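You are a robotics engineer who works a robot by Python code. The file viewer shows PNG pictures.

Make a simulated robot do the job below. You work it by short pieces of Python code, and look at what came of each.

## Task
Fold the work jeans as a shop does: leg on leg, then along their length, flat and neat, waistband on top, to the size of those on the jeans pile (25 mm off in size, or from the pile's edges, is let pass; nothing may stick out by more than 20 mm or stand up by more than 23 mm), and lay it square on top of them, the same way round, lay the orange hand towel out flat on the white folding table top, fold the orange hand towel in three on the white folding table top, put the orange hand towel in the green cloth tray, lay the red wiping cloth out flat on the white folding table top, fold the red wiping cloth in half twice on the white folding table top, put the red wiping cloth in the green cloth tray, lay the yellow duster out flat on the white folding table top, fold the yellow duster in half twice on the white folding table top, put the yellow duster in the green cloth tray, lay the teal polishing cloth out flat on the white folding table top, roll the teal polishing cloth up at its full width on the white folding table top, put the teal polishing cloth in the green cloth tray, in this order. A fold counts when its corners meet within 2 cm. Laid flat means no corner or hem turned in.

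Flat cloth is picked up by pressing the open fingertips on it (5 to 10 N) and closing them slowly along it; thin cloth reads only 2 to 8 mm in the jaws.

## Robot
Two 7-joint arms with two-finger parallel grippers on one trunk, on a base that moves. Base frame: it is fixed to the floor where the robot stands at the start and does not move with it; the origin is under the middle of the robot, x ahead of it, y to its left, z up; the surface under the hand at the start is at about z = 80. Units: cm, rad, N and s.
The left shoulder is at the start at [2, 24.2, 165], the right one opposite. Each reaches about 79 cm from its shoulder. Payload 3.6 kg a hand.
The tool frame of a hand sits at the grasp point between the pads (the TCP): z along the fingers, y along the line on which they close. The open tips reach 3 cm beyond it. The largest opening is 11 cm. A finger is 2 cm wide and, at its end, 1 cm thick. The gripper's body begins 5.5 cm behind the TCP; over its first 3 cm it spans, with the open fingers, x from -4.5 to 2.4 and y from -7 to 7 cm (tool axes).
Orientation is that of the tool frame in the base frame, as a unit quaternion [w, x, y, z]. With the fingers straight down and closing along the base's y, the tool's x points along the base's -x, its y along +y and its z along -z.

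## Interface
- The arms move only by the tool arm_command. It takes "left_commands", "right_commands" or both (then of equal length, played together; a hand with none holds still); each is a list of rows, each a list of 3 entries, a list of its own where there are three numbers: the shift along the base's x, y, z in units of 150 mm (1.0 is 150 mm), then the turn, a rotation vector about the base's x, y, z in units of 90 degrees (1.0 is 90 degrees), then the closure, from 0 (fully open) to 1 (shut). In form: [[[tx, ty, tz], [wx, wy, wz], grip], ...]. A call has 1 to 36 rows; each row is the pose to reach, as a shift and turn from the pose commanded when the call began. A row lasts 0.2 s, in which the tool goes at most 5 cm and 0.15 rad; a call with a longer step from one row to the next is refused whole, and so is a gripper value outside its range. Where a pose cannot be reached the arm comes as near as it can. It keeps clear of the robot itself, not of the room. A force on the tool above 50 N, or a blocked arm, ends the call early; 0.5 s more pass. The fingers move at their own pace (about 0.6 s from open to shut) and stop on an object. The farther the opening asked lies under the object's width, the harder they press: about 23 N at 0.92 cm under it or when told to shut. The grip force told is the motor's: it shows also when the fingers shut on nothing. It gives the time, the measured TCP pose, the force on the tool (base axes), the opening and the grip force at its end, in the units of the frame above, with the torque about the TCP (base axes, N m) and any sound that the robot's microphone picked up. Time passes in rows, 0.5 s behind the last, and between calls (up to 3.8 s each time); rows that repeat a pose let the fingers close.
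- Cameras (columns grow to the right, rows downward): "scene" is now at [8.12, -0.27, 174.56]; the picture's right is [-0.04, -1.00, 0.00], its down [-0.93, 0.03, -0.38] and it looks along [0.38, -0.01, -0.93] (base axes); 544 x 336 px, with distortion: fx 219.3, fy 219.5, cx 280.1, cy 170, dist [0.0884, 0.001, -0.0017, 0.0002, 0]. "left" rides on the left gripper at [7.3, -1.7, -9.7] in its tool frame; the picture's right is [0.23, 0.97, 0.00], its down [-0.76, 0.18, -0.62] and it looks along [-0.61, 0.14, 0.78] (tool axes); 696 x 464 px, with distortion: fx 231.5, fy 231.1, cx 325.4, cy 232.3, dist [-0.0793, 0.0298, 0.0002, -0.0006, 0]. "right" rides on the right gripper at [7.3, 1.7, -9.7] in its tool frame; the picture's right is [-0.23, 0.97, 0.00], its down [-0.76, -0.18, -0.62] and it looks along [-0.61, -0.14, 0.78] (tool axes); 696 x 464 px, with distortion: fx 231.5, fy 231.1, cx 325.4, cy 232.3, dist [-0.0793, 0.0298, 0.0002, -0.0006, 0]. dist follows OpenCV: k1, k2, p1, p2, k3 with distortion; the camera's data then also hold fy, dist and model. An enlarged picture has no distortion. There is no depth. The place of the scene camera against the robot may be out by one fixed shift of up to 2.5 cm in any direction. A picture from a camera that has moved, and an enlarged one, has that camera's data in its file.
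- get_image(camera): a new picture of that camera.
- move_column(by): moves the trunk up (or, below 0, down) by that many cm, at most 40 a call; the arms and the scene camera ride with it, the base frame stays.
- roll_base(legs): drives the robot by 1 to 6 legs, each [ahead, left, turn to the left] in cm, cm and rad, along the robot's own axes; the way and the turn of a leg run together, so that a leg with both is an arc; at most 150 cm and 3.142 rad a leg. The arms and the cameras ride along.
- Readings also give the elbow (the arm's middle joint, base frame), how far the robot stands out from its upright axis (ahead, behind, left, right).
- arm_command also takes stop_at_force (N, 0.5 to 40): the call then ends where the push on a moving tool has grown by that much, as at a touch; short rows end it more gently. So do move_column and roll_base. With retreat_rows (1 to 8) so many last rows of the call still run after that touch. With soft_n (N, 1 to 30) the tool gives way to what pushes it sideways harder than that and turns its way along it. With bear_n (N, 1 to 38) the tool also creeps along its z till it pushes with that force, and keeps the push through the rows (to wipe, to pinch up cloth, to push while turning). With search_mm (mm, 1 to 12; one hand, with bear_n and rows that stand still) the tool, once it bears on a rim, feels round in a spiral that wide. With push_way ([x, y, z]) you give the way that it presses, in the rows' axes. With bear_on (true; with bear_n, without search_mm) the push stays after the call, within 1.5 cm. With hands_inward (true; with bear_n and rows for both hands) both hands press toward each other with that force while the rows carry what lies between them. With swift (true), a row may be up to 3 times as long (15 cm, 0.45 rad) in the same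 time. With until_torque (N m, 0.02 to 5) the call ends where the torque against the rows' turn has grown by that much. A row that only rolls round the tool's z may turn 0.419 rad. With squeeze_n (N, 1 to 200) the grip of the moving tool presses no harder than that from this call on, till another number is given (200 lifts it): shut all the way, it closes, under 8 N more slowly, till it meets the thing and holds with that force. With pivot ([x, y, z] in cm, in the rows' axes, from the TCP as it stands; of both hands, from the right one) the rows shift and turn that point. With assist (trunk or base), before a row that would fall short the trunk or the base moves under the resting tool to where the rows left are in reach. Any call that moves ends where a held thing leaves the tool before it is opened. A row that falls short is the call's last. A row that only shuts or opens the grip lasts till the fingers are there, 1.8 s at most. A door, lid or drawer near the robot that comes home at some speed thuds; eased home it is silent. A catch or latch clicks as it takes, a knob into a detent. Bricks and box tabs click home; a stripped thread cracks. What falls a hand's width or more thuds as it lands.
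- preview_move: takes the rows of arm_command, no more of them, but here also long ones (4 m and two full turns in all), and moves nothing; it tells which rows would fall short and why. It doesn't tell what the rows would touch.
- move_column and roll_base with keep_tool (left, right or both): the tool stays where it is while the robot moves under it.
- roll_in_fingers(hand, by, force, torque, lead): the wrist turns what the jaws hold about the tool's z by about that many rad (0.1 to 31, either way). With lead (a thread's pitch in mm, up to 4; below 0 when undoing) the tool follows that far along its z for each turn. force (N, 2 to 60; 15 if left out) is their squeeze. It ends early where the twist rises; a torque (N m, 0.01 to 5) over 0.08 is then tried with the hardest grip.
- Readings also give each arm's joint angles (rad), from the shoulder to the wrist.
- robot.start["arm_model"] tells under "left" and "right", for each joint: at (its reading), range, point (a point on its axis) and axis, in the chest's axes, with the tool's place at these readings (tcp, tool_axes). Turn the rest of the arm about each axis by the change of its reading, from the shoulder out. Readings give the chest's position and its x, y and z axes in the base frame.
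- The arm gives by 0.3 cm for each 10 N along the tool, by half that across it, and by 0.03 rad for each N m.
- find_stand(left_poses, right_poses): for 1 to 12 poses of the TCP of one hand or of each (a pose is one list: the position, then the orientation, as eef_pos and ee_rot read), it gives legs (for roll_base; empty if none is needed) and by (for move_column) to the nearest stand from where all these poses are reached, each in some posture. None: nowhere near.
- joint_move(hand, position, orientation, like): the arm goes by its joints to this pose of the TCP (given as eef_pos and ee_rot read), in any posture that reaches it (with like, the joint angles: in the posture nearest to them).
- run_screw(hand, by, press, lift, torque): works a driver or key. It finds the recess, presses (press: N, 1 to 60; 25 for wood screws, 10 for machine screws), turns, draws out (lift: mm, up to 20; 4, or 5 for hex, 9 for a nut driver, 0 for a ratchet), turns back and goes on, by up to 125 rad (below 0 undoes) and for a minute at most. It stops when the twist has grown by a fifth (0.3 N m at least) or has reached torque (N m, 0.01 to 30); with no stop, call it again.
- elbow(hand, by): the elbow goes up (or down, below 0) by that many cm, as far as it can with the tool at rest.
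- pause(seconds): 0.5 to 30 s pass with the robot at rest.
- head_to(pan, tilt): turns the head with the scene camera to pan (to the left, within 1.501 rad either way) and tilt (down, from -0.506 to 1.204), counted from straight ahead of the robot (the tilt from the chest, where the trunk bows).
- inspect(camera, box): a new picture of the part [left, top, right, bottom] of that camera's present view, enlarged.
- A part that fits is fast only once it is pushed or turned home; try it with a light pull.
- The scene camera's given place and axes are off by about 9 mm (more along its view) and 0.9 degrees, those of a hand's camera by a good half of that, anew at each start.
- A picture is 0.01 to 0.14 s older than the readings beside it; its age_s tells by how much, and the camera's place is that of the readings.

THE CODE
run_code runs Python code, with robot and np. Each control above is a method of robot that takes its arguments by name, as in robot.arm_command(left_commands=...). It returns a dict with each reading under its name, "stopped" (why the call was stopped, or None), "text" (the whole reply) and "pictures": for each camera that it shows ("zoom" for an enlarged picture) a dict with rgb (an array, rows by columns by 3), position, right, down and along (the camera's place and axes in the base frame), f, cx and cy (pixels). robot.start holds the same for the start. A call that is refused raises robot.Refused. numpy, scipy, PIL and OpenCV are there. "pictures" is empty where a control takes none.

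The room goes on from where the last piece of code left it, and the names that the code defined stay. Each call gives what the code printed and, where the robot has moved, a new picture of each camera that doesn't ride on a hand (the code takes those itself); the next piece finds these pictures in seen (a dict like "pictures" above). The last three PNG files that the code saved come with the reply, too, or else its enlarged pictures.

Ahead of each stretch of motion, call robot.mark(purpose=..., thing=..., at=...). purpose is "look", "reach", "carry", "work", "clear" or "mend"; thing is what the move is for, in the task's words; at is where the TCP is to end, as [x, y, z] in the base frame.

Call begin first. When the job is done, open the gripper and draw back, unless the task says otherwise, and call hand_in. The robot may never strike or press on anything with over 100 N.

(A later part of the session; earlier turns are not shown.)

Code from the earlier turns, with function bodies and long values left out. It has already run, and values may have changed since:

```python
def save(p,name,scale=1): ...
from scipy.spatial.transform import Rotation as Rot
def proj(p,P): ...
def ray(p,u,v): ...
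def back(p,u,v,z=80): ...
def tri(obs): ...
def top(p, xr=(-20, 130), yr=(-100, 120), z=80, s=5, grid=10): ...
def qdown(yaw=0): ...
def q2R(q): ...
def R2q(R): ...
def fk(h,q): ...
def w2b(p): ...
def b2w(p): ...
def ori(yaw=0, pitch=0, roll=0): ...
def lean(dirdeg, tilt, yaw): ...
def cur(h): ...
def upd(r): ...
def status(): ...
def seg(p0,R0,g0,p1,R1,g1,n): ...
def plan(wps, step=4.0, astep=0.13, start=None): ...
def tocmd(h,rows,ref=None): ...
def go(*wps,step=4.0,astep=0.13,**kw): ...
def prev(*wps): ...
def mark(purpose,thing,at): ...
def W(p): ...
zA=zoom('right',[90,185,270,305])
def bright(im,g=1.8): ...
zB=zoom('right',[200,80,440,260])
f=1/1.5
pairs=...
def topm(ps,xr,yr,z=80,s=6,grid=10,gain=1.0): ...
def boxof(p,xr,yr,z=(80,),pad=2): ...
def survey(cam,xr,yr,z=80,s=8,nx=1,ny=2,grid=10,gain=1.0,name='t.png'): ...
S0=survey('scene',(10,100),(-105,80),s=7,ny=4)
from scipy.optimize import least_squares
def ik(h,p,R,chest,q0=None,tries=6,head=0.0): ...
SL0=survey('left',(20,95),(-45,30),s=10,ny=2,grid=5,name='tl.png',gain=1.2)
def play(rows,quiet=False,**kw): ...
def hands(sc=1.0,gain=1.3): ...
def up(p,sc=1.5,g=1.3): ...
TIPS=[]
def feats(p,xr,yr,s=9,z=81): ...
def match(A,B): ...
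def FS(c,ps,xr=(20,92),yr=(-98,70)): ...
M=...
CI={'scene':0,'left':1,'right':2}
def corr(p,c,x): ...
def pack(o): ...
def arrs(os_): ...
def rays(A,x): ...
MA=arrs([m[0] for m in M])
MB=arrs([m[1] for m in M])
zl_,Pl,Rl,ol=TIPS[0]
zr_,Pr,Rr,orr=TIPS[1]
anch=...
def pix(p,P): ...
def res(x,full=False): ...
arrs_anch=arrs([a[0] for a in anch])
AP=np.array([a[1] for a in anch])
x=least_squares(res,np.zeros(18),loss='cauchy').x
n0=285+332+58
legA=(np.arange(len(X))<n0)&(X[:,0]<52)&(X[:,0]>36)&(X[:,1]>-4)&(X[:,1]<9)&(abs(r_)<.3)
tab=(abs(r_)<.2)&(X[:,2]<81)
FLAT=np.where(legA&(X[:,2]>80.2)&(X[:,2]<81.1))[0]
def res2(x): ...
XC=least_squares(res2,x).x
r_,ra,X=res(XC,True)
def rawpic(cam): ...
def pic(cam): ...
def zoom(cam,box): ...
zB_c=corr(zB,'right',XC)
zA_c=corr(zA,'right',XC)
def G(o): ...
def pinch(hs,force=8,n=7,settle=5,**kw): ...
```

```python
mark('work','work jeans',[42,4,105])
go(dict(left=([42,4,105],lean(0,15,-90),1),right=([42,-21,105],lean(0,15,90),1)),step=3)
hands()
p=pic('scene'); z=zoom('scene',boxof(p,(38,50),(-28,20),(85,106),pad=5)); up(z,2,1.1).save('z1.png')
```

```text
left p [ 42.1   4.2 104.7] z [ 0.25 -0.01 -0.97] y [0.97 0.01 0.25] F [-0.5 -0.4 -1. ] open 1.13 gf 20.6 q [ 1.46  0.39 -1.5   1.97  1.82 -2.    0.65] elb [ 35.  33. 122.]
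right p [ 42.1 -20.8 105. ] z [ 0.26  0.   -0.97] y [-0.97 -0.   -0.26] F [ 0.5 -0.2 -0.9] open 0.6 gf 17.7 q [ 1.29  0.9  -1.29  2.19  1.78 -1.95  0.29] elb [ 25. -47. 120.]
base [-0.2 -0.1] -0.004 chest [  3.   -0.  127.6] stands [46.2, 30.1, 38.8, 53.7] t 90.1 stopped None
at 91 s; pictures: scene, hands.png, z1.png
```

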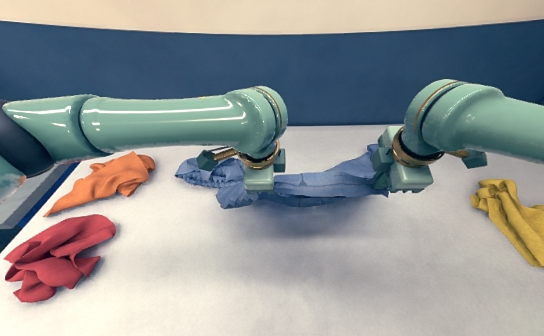

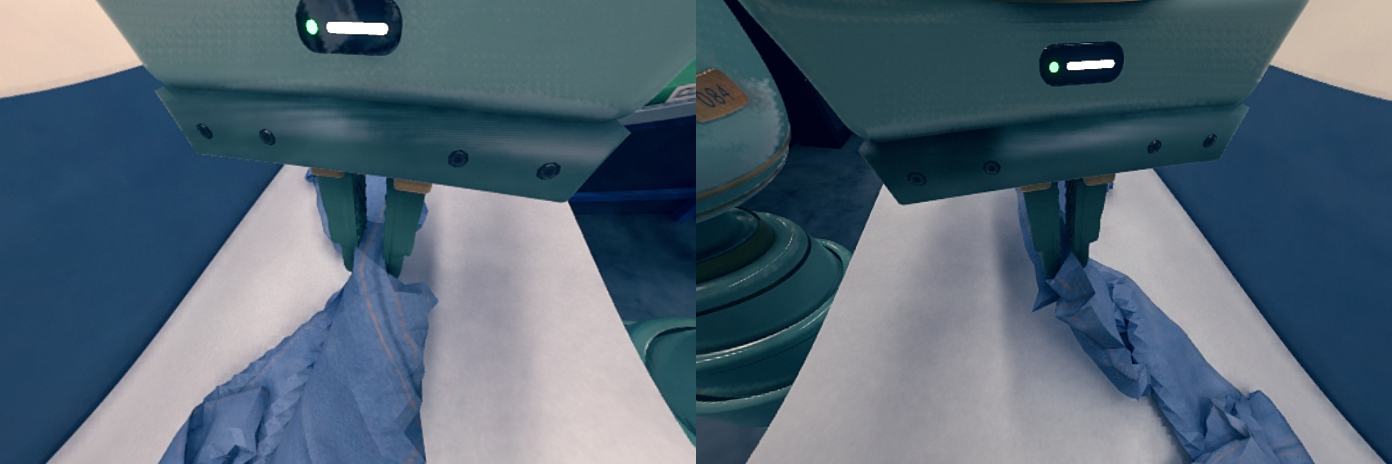

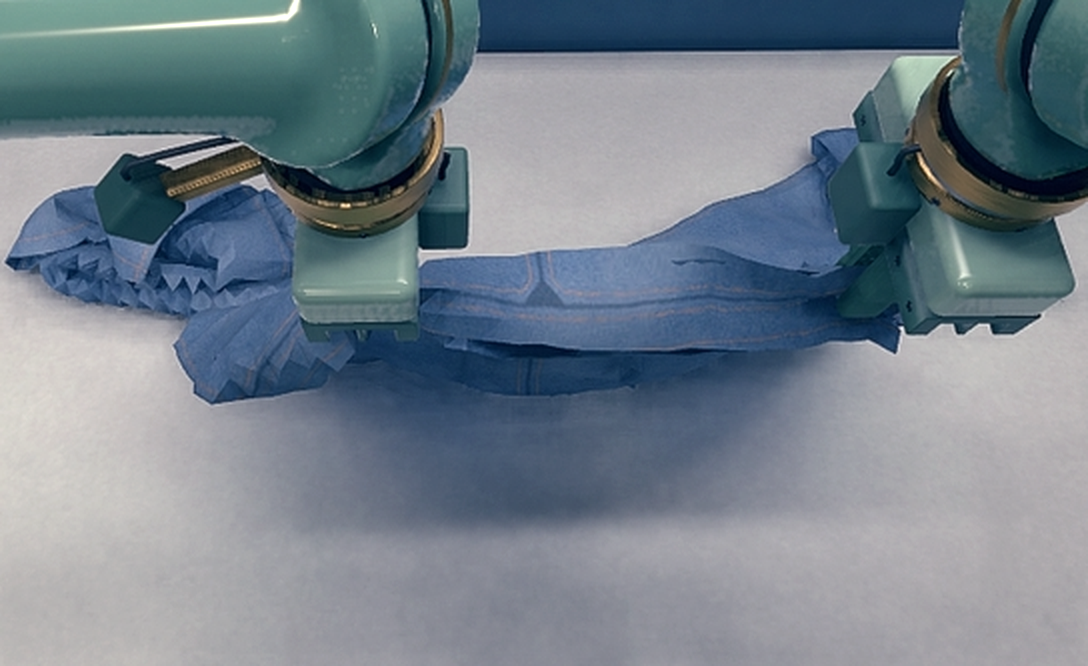

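```python
z=zoom('scene',[205,165,275,215]); up(z,2,1.3).save('z1.png')
z=zoom('left',[230,0,460,230]); up(z,1.5,1.5).save('z2.png')
z=zoom('right',[230,150,400,290]); up(z,1.5,1.7).save('z3.png')
```

```text
at 91 s; pictures: z1.png, z2.png, z3.png
```

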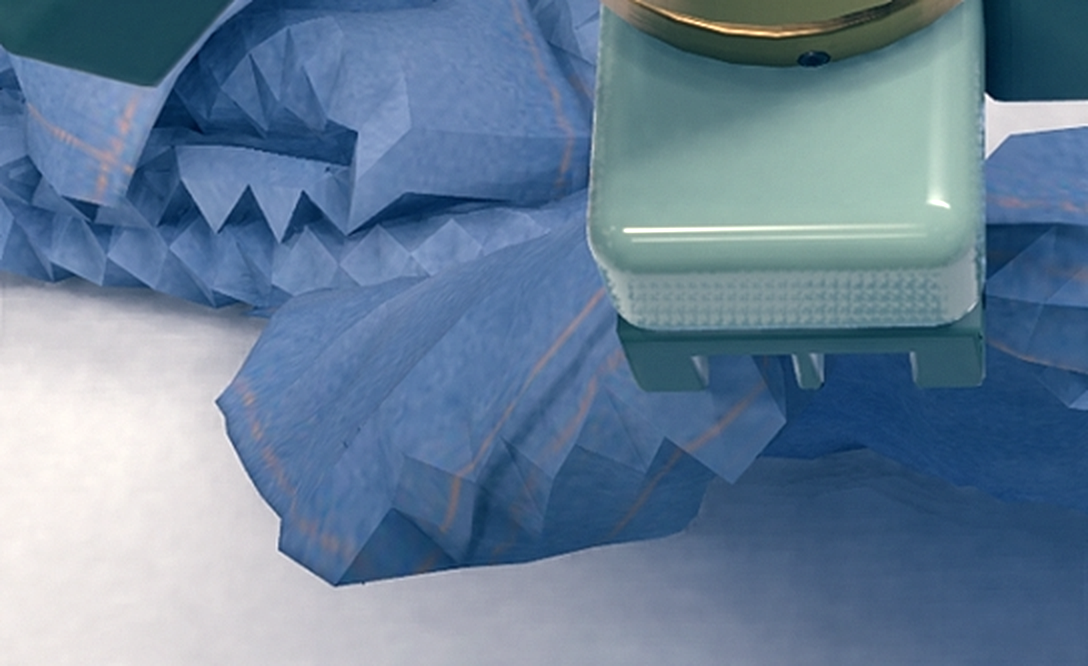

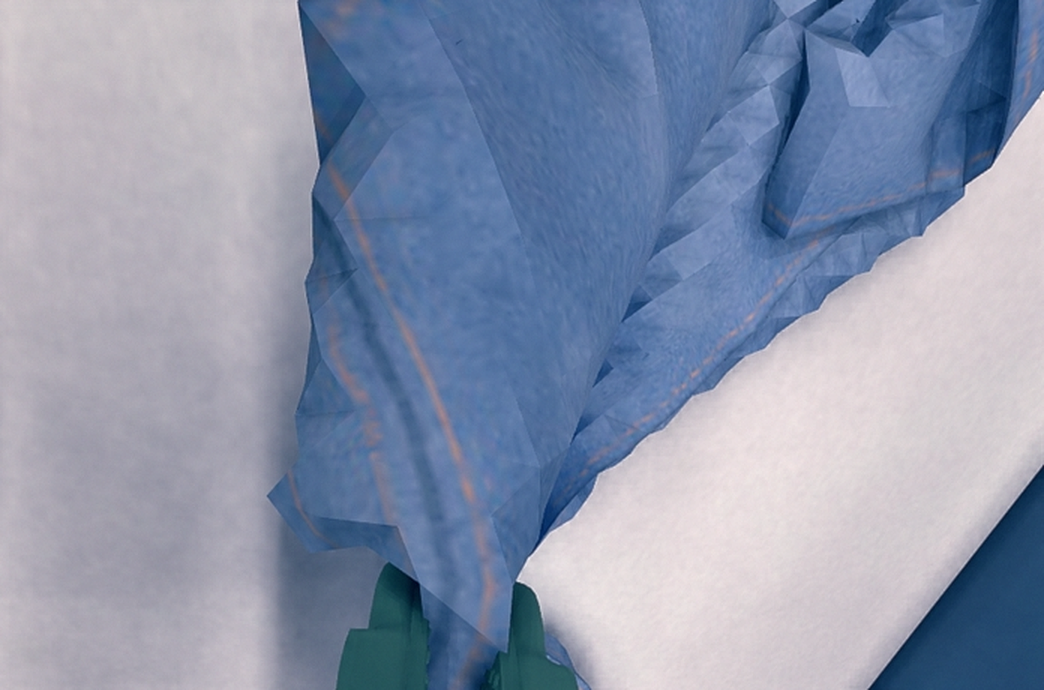

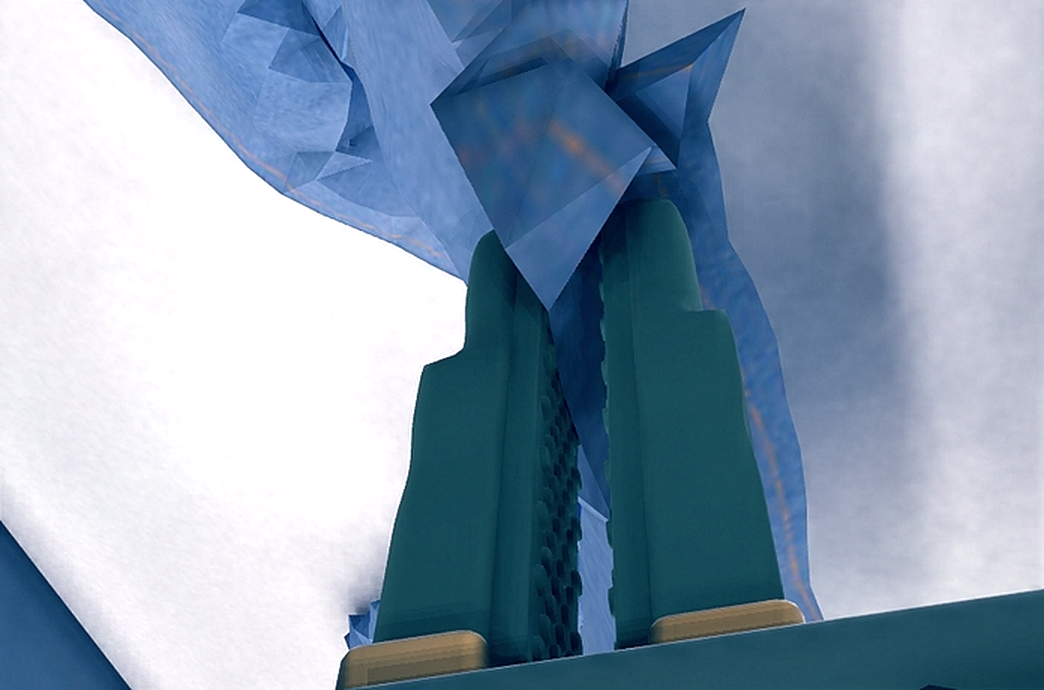

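```python
mark('carry','work jeans',[50,8,186])
r=upd(robot.move_column(by=36)); status()
w=[dict(left=([50,8,186],lean(0,50,-90),1),right=([50,-17.5,186],lean(0,50,90),1))]
prev(*w)
if not r['stopped']: go(*w,step=3)
hands()
za=zoom('scene',[140,0,480,270]); up(za,2,1.1).save('z1.png')
```

```text
left p [ 42.1   4.1 140.6] z [ 0.25 -0.   -0.97] y [0.97 0.01 0.25] F [ 0.  -0.5 -2.2] open 1.13 gf 19.9 q [ 1.59  0.36 -1.73  1.87  1.79 -1.69  0.5 ] elb [ 33.  33. 163.]
right p [ 42.2 -20.9 140.6] z [ 0.25  0.   -0.97] y [-0.97  0.   -0.25] F [ 0.3  0.5 -2.3] open 0.6 gf 17.2 q [ 1.32  0.88 -1.42  2.07  1.75 -1.83  0.18] elb [ 23. -46. 158.]
base [-0.2 -0.1] -0.004 chest [ 2.000e-01 -1.000e-01  1.632e+02] stands [46.2, 30.1, 38.4, 52.9] t 95.7 stopped None
every row is in reach
  > the right wrist leant on something, up to 25 N | stops so far: 1 | stopped in row 14 (left hand): the arm was blocked (hand on something outside); the commanded pose is now the measured one
STOPPED stopped in row 14 (left hand): the arm was blocked (hand on something outside); the commanded pose is now the measured one
left p [ 48.3   7.4 176.1] z [ 0.66 -0.   -0.75] y [ 0.75 -0.    0.66] F [ 0.3 -1.  -2.2] open 1.14 gf 20.3 q [ 2.19  0.39 -1.49  1.58  2.12 -1.97  0.27] elb [ 27.  33. 181.]
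right p [ 48.3 -18.1 176.4] z [ 0.67  0.01 -0.75] y [-0.75 -0.   -0.67] F [-0.   1.4 -3.5] open 0.6 gf 17.3 q [ 2.03  0.65 -1.26  1.71  2.12 -2.15  0.18] elb [ 25. -41. 176.]
base [-0.2 -0.1] -0.004 chest [  0.    0.  163.3] stands [51.5, 30.1, 39.6, 48.0] t 99.2 stopped stopped in row 14 (left hand): the arm was blocked (hand on something outside); the commanded pose is now the measured one
at 100 s; pictures: scene, hands.png, z1.png
```

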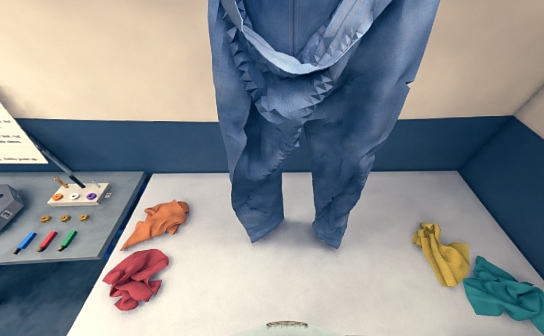

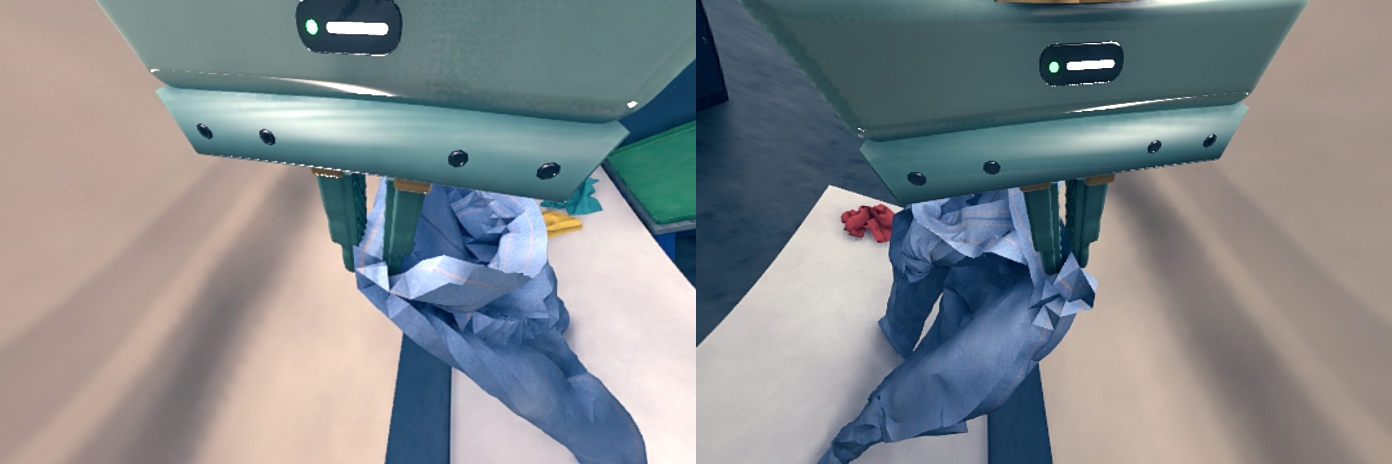

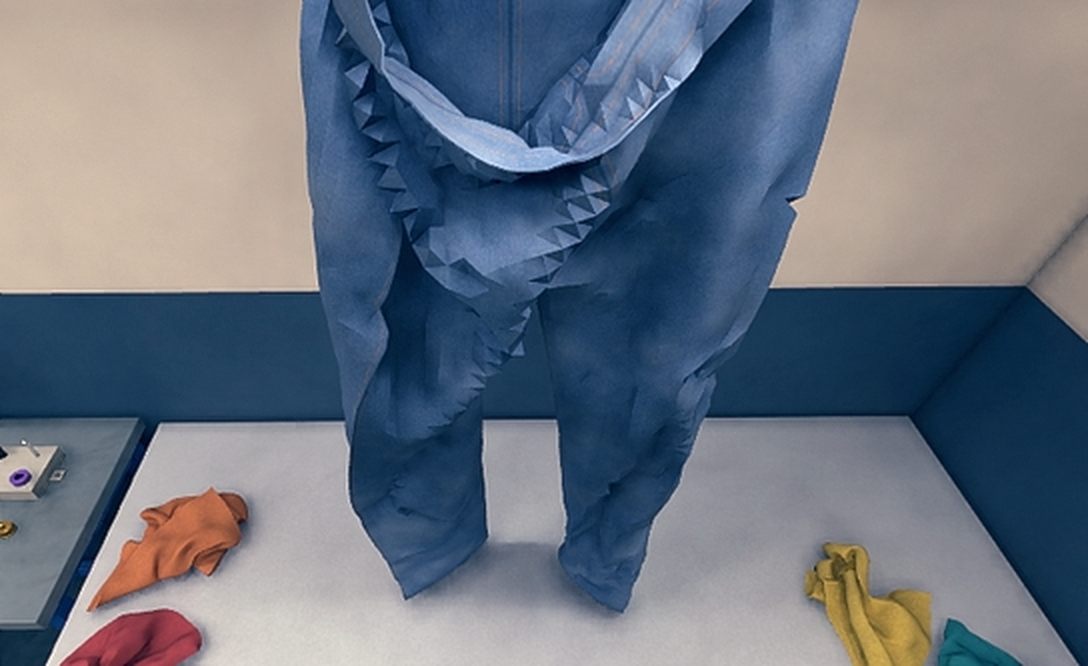

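```python
mark('mend','work jeans',[48.3,7.4,173])
go(dict(left=([48.3,7.4,173],lean(0,47,-90),1),right=([48.3,-18.1,173],lean(0,47,90),1)),step=1.5)
mark('look','overhead obstacle',[48.3,7.4,173])
r=upd(robot.head_to(pan=0,tilt=-0.1))
pU=pic('scene'); up(pU,2,1).save('z1.png'); print(pU['position'],pU['along'])
```

```text
> stops so far: 1
left p [ 48.4   7.2 173.1] z [ 0.73 -0.   -0.68] y [ 0.68 -0.    0.73] F [-0.1 -1.2 -3.3] open 1.12 gf 19.4 q [ 2.14  0.43 -1.52  1.75  1.95 -1.9   0.36] elb [ 27.  35. 179.]
right p [ 48.6 -18.2 172.9] z [ 0.73 -0.   -0.68] y [-0.68  0.   -0.73] F [-0.1  1.5 -2.4] open 0.6 gf 17.5 q [ 1.93  0.71 -1.25  1.88  1.94 -2.07  0.23] elb [ 26. -42. 173.]
base [-0.2 -0.1] -0.004 chest [ 1.000e-01 -0.000e+00  1.633e+02] stands [51.6, 30.1, 40.5, 49.4] t 101.5 stopped None
[ 11.72965037   1.22574541 186.17425277] [ 0.99544136 -0.01496128  0.09388745]
at 104 s; pictures: scene, z1.png
```

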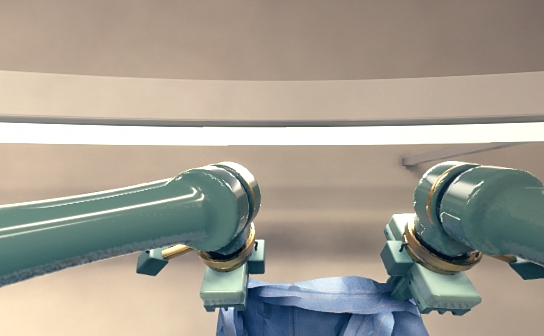

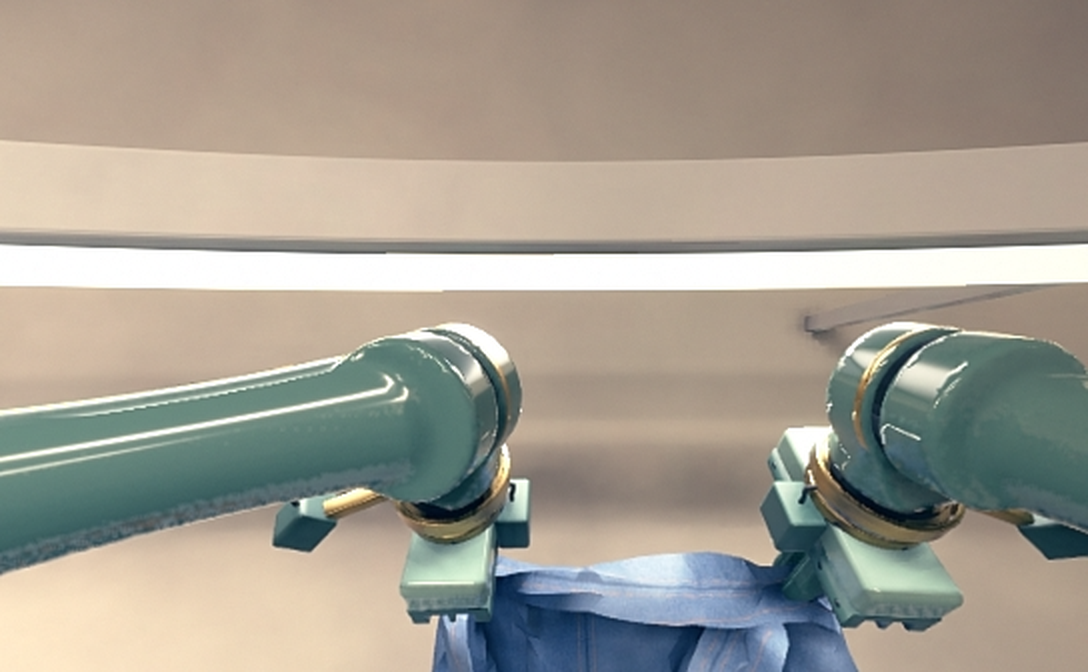

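```python
mark('look','work jeans',[48.3,7.4,173])
r=upd(robot.head_to(pan=0,tilt=0.72))
p=pic('scene'); z=zoom('scene',[170,0,470,180]); up(z,2,1.1).save('z1.png')
z=zoom('scene',[190,130,420,290]); up(z,2,1.1).save('z2.png')
z=zoom('left',[150,40,420,300]); up(z,1.5,1.3).save('z3.png')
```

```text
at 106 s; pictures: scene, z1.png, z2.png, z3.png
```

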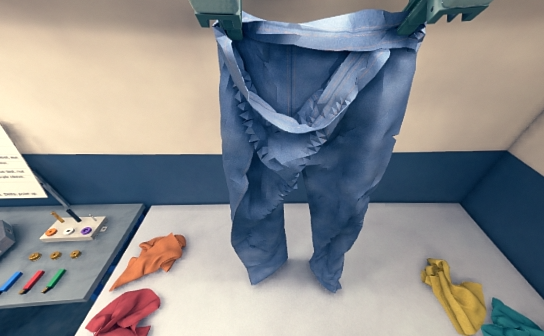

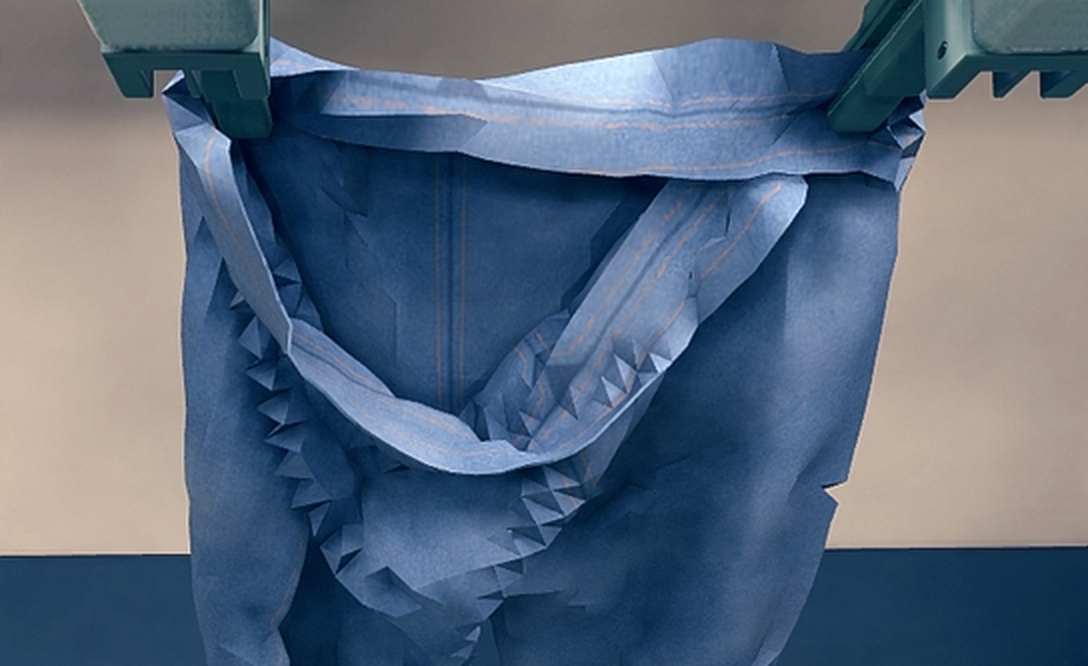

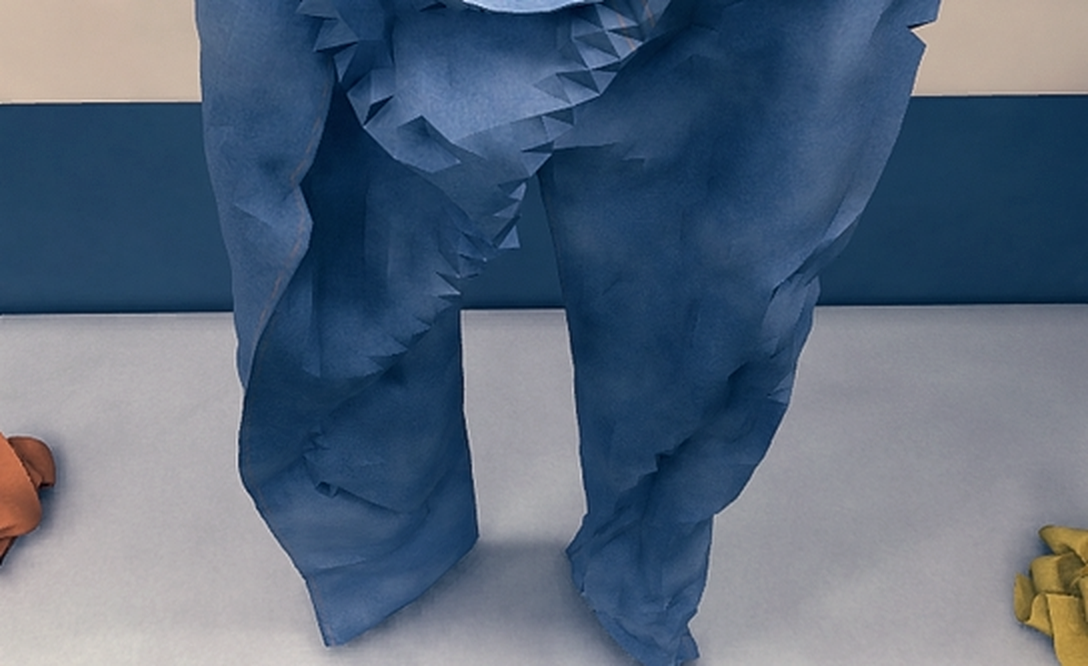

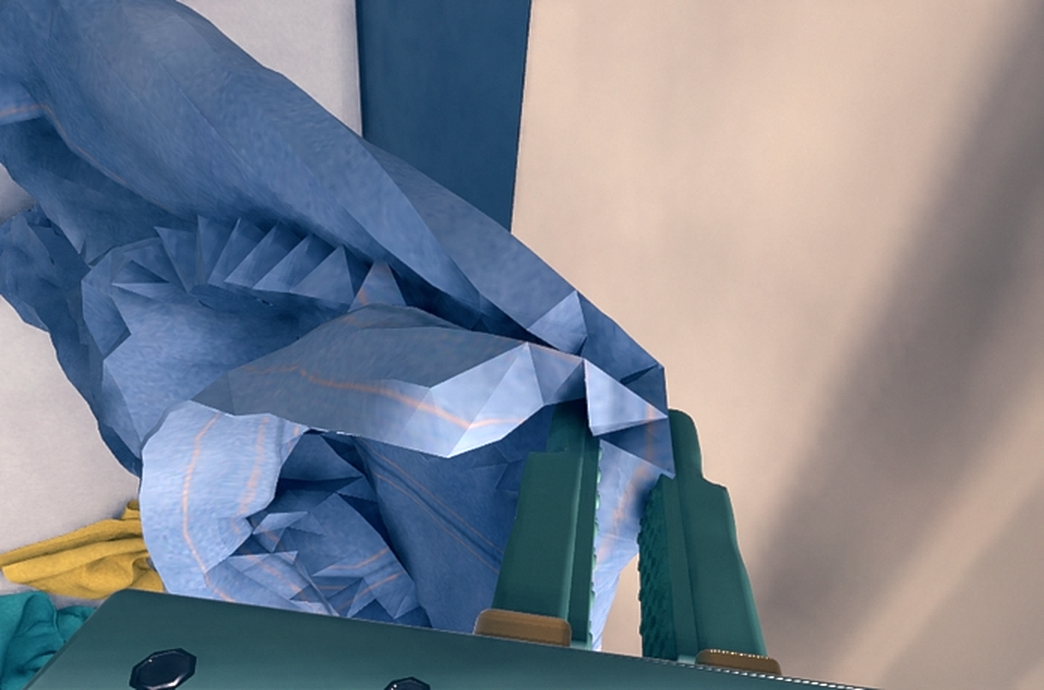

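```python
mark('mend','work jeans',[46,18,147])
w=[dict(left=([48,7,153],lean(-50,60,-110),1),right=([48.5,-11,173],lean(0,50,90),1),step=2.2)]
prev(*w); go(*w)
go(dict(left=(None,None,G(6)),n=3),dict(left=([42,20,150],lean(-60,75,-130),G(6)),step=3))
p=pic('scene'); z=zoom('scene',[200,10,440,210]); up(z,2,1.1).save('z1.png')
a=pic('left'); up(a).save('z2.png')
```

```text
every row is in reach
  > stops so far: 1
left p [ 48.    7.3 153.1] z [ 0.56 -0.67 -0.49] y [ 0.66 -0.01  0.75] F [-0.2 -4.1  4.1] open 1.09 gf 19.4 q [ 1.35  0.85 -1.32  2.09  1.24 -0.86 -0.3 ] elb [ 25.  46. 159.]
right p [ 48.2 -10.8 172.9] z [ 0.76 -0.   -0.65] y [-0.65  0.   -0.76] F [-1.2  3.6 -9.8] open 0.62 gf 16.8 q [ 1.98  0.52 -1.32  1.85  1.88 -2.07  0.39] elb [ 28. -37. 175.]
base [-0.2 -0.1] -0.004 chest [2.000e-01 1.000e-01 1.632e+02] stands [51.4, 30.1, 52.7, 43.7] t 108.0 stopped None
  > stops so far: 1
left p [ 42.   19.8 150. ] z [ 0.49 -0.83 -0.26] y [ 0.42 -0.04  0.91] F [0.8 0.3 0.2] open 5.94 gf 0.0 q [ 0.91  1.35 -1.13  2.15  2.4  -0.35 -2.15] elb [ 11.  54. 159.]
right p [ 48.3 -11.  172.9] z [ 0.77 -0.   -0.64] y [-0.64 -0.   -0.77] F [ 0.  -0.2 -5.1] open 0.61 gf 17.3 q [ 1.98  0.52 -1.32  1.85  1.88 -2.07  0.38] elb [ 28. -37. 175.]
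base [-0.2 -0.1] -0.004 chest [1.000e-01 1.000e-01 1.633e+02] stands [51.5, 30.1, 61.0, 43.8] t 111.6 stopped None
at 113 s; pictures: scene, z1.png, z2.png
```

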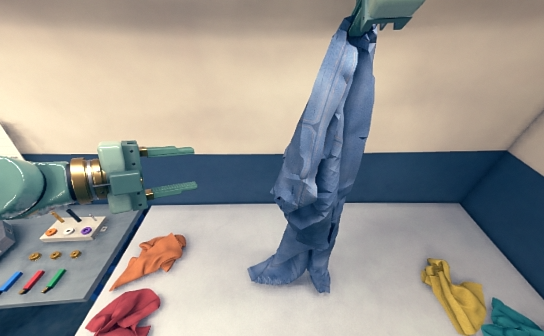

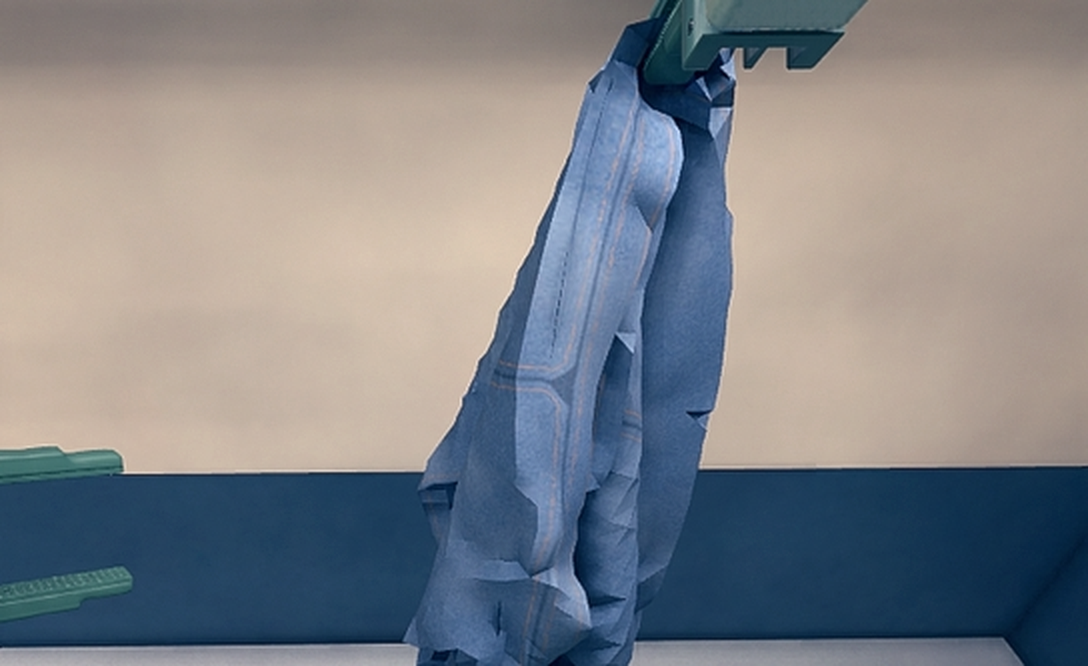

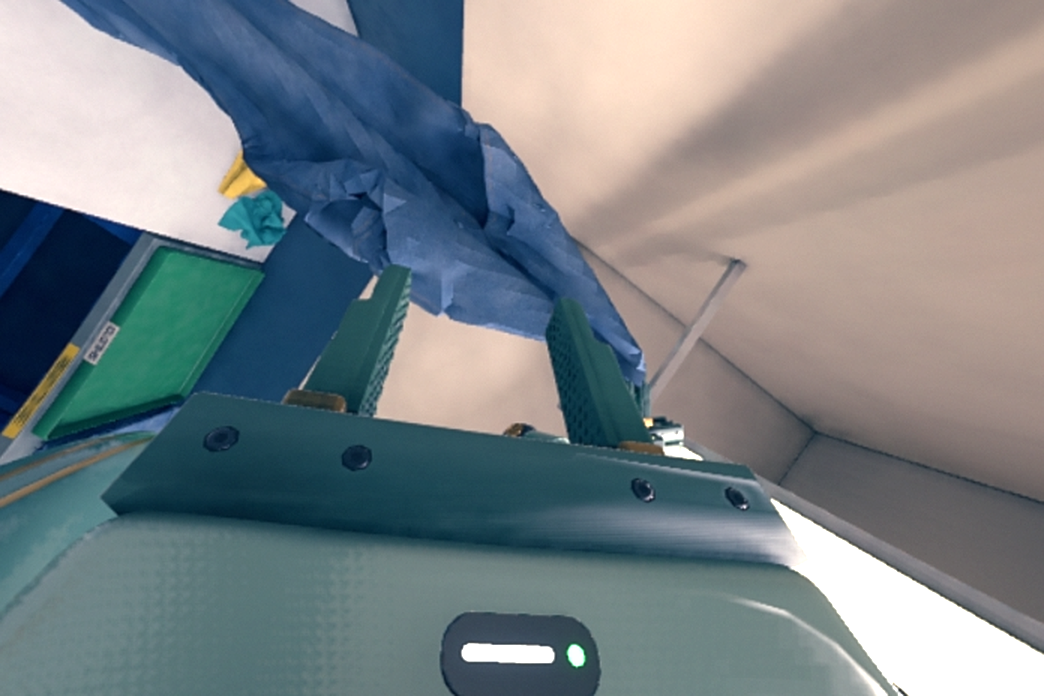

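```python
zs=zoom('scene',[255,150,365,240]); up(zs,2,1.3).save('z1.png')
zl=zoom('left',[150,80,330,220]); up(zl,1.5,1.8).save('z2.png')
zr=pic('right'); up(zr).save('z3.png')
```

```text
at 118 s; pictures: z1.png, z2.png, z3.png
```

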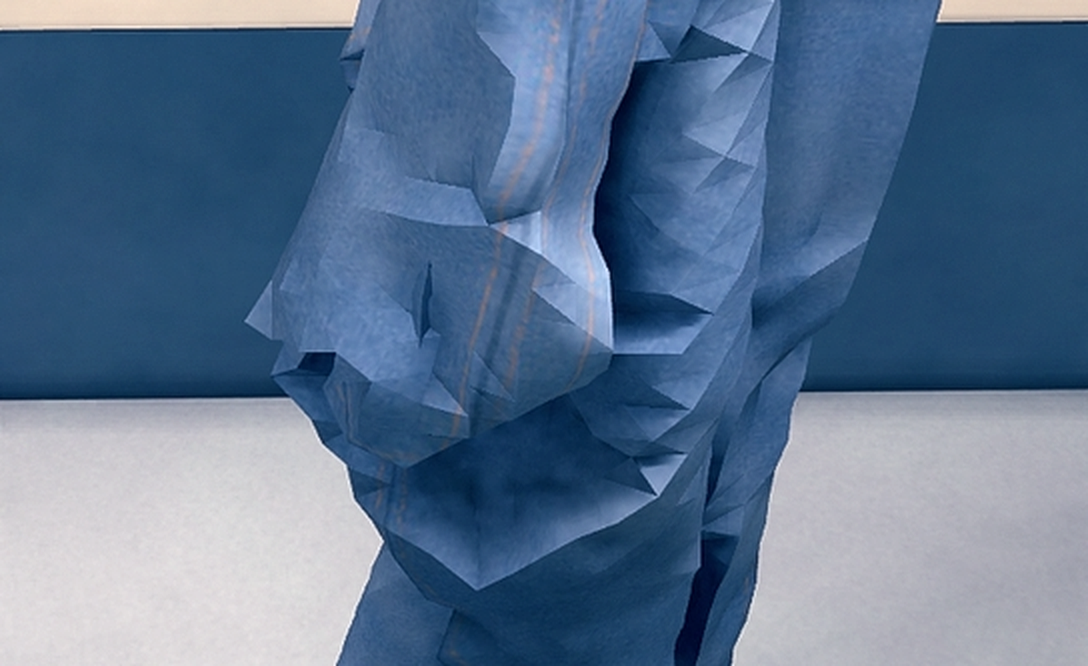

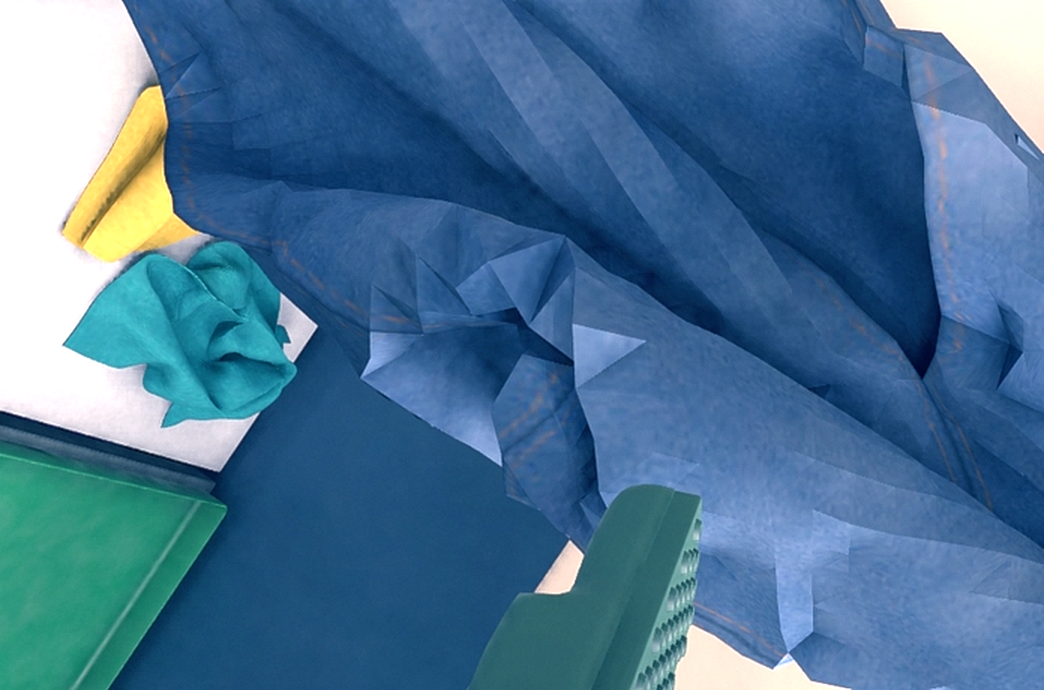

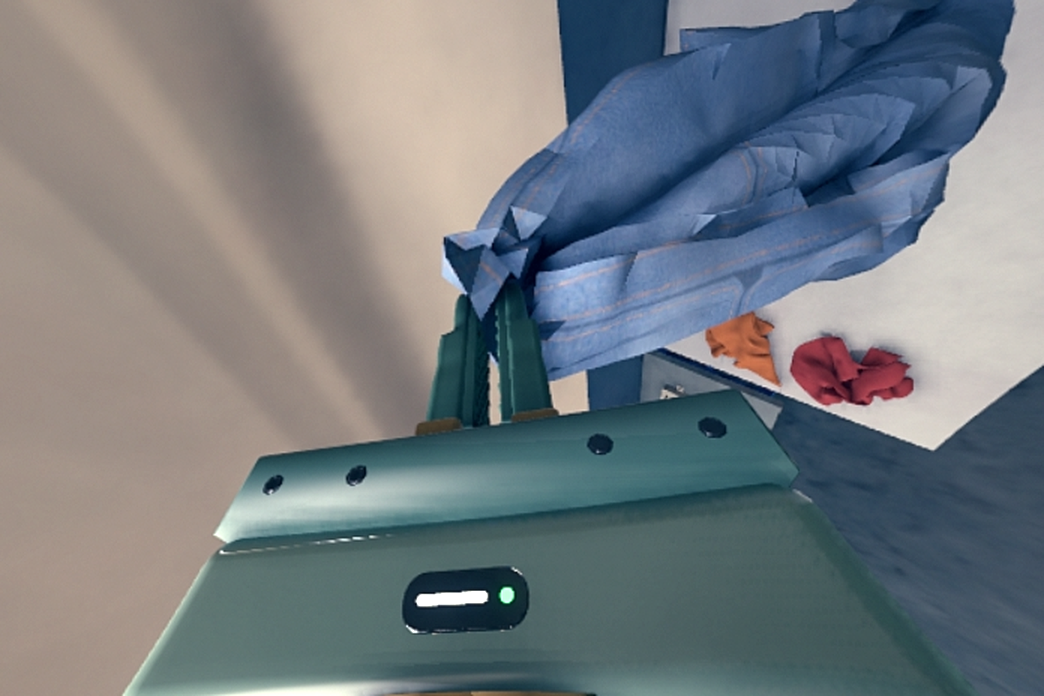

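```python
Sp={'bottom tip':(403,467),'edge tip':(612,352),'left tip':(246,321),'band seam':(470,440),'kink':(488,223),'low':(480,590),'l2':(273,373),'edgekink':(595,230)}
Lp={'a':(645,341),'b':(505,495),'c':(590,552),'d':(362,377),'e':(780,666),'f':(495,402),'g':(522,352),'h':(566,236),'i':(578,388),'j':(603,495)}
for k,s_ in Sp.items():
    out=[]
    for k2,l_ in Lp.items():
        X_,e=tri([(zs,s_[0]/2,s_[1]/2),(zl,l_[0]/1.5,l_[1]/1.5)])
        if e[0]<0.3: out.append((k2,np.round(X_,1).tolist(),round(float(e[0]),2)))
    print(k,out)
print(zs['position'],zl['position'])
```

```text
bottom tip [('b', [40.4, -1.6, 138.0], 0.12), ('f', [42.3, -1.9, 136.0], 0.17)]
edge tip []
left tip [('h', [46.9, 3.2, 137.3], 0.15)]
band seam [('c', [40.1, -3.5, 140.2], 0.23), ('g', [44.1, -4.2, 135.0], 0.14)]
kink [('e', [40.9, -3.6, 147.5], 0.26)]
low [('d', [40.6, -4.4, 131.4], 0.05)]
l2 [('c', [40.7, 2.2, 141.9], 0.18), ('i', [43.8, 2.2, 139.0], 0.25), ('j', [41.9, 2.2, 141.1], 0.18)]
edgekink [('e', [40.7, -6.4, 147.4], 0.25)]
[ 10.15730996   1.26217373 177.66704703] [ 42.42847055  31.87045534 148.65594978]
at 118 s; pictures: none, as the robot has not moved
```

```python
def frame(z,y):
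    z=np.array(z,float); z/=np.linalg.norm(z); y=np.array(y,float); y-=z*(y@z); y/=np.linalg.norm(y)
    return Rot.from_matrix(np.array([np.cross(y,z),y,z]).T)
Rpre=frame([0.87,-0.45,-0.15],[-0.3,-0.63,0.71])
mark('reach','work jeans',[42,2,143])
w=[dict(left=([41,3,143],Rpre,0),right=([57,-14,172],lean(-22,55,68),1),step=2)]
prev(*w); go(*w)
r=upd(robot.pause(seconds=1.5))
p=pic('scene'); zs=zoom('scene',[240,120,370,230]); up(zs,2,1.3).save('z1.png')
a=pic('left'); zl=zoom('left',[200,90,460,290]); up(zl,1.5,1.5).save('z2.png')
```

```text
every row is in reach
  > stops so far: 1
left p [ 40.8   3.  142.8] z [ 0.88 -0.46 -0.15] y [-0.23 -0.67  0.7 ] F [-0.1  0.  -0.4] open 10.97 gf 0.0 q [ 0.58  0.6  -1.24  2.27 -0.14 -1.2  -0.83] elb [ 18.  40. 141.]
right p [ 56.9 -14.  172.1] z [ 0.76 -0.3  -0.57] y [-0.53  0.21 -0.82] F [ 0.7 -0.6 -5.8] open 0.6 gf 18.4 q [ 1.96  0.37 -1.47  1.5   1.69 -2.13  0.53] elb [ 30. -32. 175.]
base [-0.2 -0.1] -0.004 chest [ 1.000e-01 -1.000e-01  1.629e+02] stands [60.3, 30.1, 46.4, 39.3] t 121.0 stopped None
at 124 s; pictures: scene, z1.png, z2.png
```

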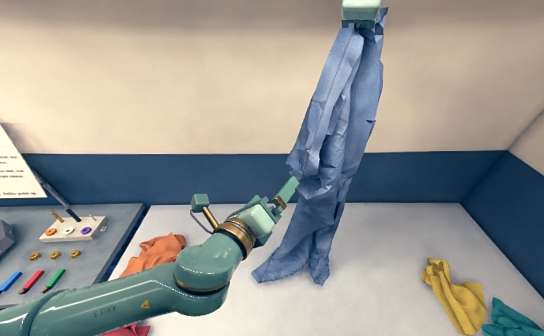

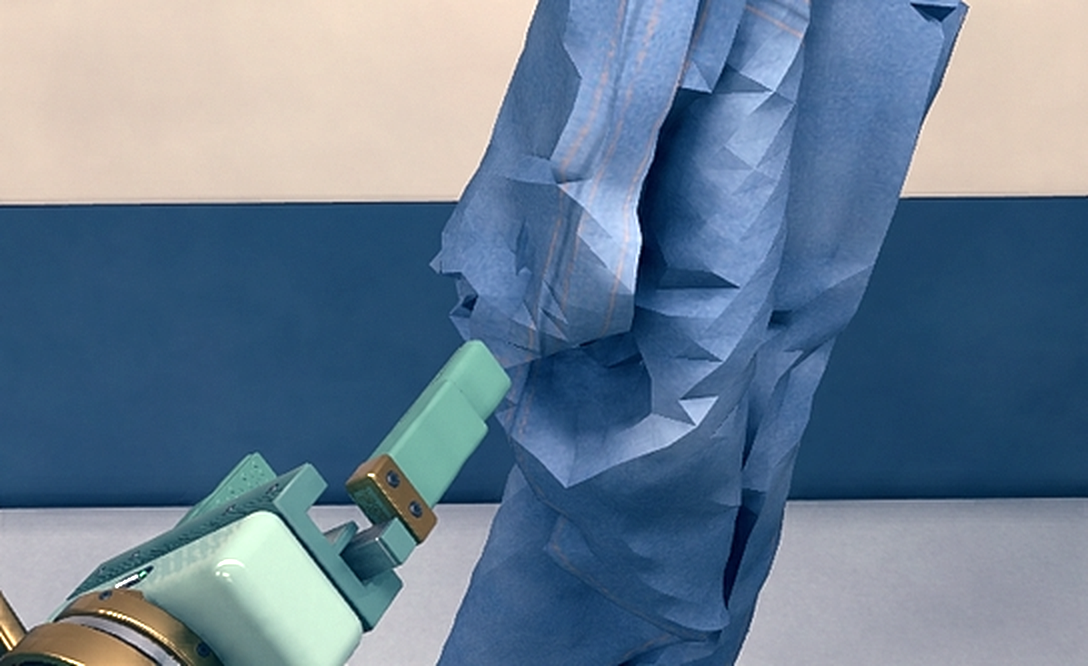

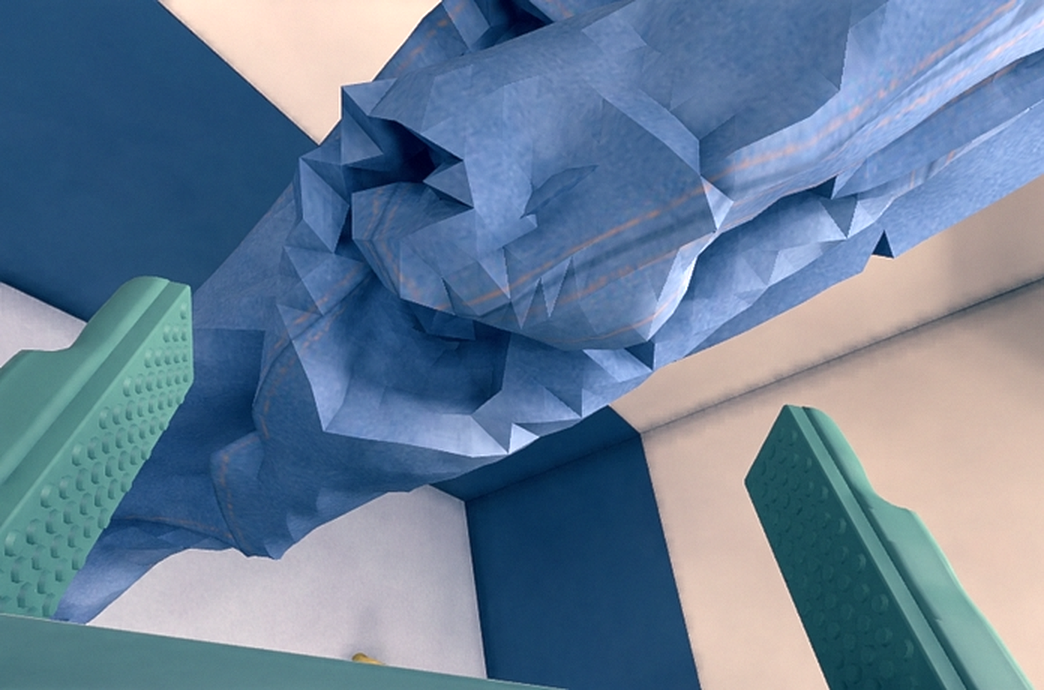

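```python
def cross(pa,A_,sa,pb,B_,sb,tol=0.2):
    for k,s_ in A_.items():
        out=[]
        for k2,l_ in B_.items():
            X_,e=tri([(pa,s_[0]/sa,s_[1]/sa),(pb,l_[0]/sb,l_[1]/sb)])
            if e[0]<tol: out.append((k2,np.round(X_,1).tolist(),round(float(e[0]),2)))
        print(k,out)
Sp={'kink':(553,183),'edge tip':(632,332),'edge2':(634,293),'edge3':(640,232),'band seam':(535,358),'low':(570,486),'spike':(716,398),'left tip':(429,264),'l2':(449,316)}
Lp={'kink':(700,175),'e1':(525,336),'e2':(587,350),'e3':(648,340),'e4':(690,280),'bs':(455,312),'bs2':(403,298),'low':(323,431),'sp':(512,423),'sp2':(508,455),'c':(353,194),'c2':(353,237),'t':(342,86),'t2':(393,80)}
cross(zs,Sp,2,zl,Lp,1.5)
print(zl['position'])
```

```text
kink [('kink', [52.3, -5.7, 146.3], 0.08), ('t2', [68.6, -8.3, 134.3], 0.06)]
edge tip [('e1', [52.8, -9.8, 138.0], 0.05), ('bs', [56.4, -10.8, 134.5], 0.05)]
edge2 [('e3', [49.9, -8.9, 142.8], 0.0)]
edge3 [('e4', [51.5, -9.2, 144.6], 0.02)]
band seam [('e1', [49.2, -5.1, 140.1], 0.13), ('bs', [51.7, -5.5, 137.6], 0.06), ('bs2', [53.9, -5.9, 135.3], 0.06)]
low [('low', [51.4, -7.7, 129.4], 0.0)]
spike [('sp', [51.9, -13.8, 134.8], 0.06)]
left tip [('t', [58.6, -1.2, 137.1], 0.02)]
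l2 [('c', [55.2, -2.1, 136.6], 0.18)]
[ 35.89099043  12.54952115 148.25543274]
at 124 s; pictures: none, as the robot has not moved
```

```python
Rg=frame([0.95,-0.17,0.26],[-0.17,-0.98,0]); zg=Rg.apply([0,0,1]); tip=np.array([53.8,-6.5,139.5])
mark('reach','work jeans',tip-3*zg)
w=[dict(left=(tip-9*zg,Rg,G(9)),step=2.5),dict(left=(tip-3*zg,Rg,G(9)),step=1.2)]
prev(*w,dict(left=([52,8,160],lean(0,65,90),1)),dict(left=([52,18,174],lean(0,65,90),1)))
go(*w)
p=pic('scene'); zs=zoom('scene',[250,130,360,220]); up(zs,2,1.3).save('z1.png')
a=pic('left'); zl=zoom('left',[200,90,460,290]); up(zl,1.5,1.5).save('z2.png')
```

```text
every row is in reach
  > stops so far: 1
left p [ 51.1  -6.1 138.9] z [ 0.95 -0.17  0.26] y [-0.18 -0.98  0.  ] F [0.2 0.5 0.4] open 8.99 gf 0.1 q [ 0.72  0.08 -1.44  1.36 -0.8  -1.38 -0.92] elb [ 23.  24. 140.]
right p [ 57.  -14.  172.2] z [ 0.76 -0.3  -0.57] y [-0.53  0.21 -0.82] F [-0.1 -0.7 -6.3] open 0.6 gf 18.5 q [ 1.96  0.37 -1.47  1.5   1.68 -2.13  0.52] elb [ 29. -33. 175.]
base [-0.2 -0.1] -0.004 chest [ 1.000e-01 -1.000e-01  1.629e+02] stands [60.4, 30.1, 30.5, 39.4] t 127.2 stopped None
at 128 s; pictures: scene, z1.png, z2.png
```

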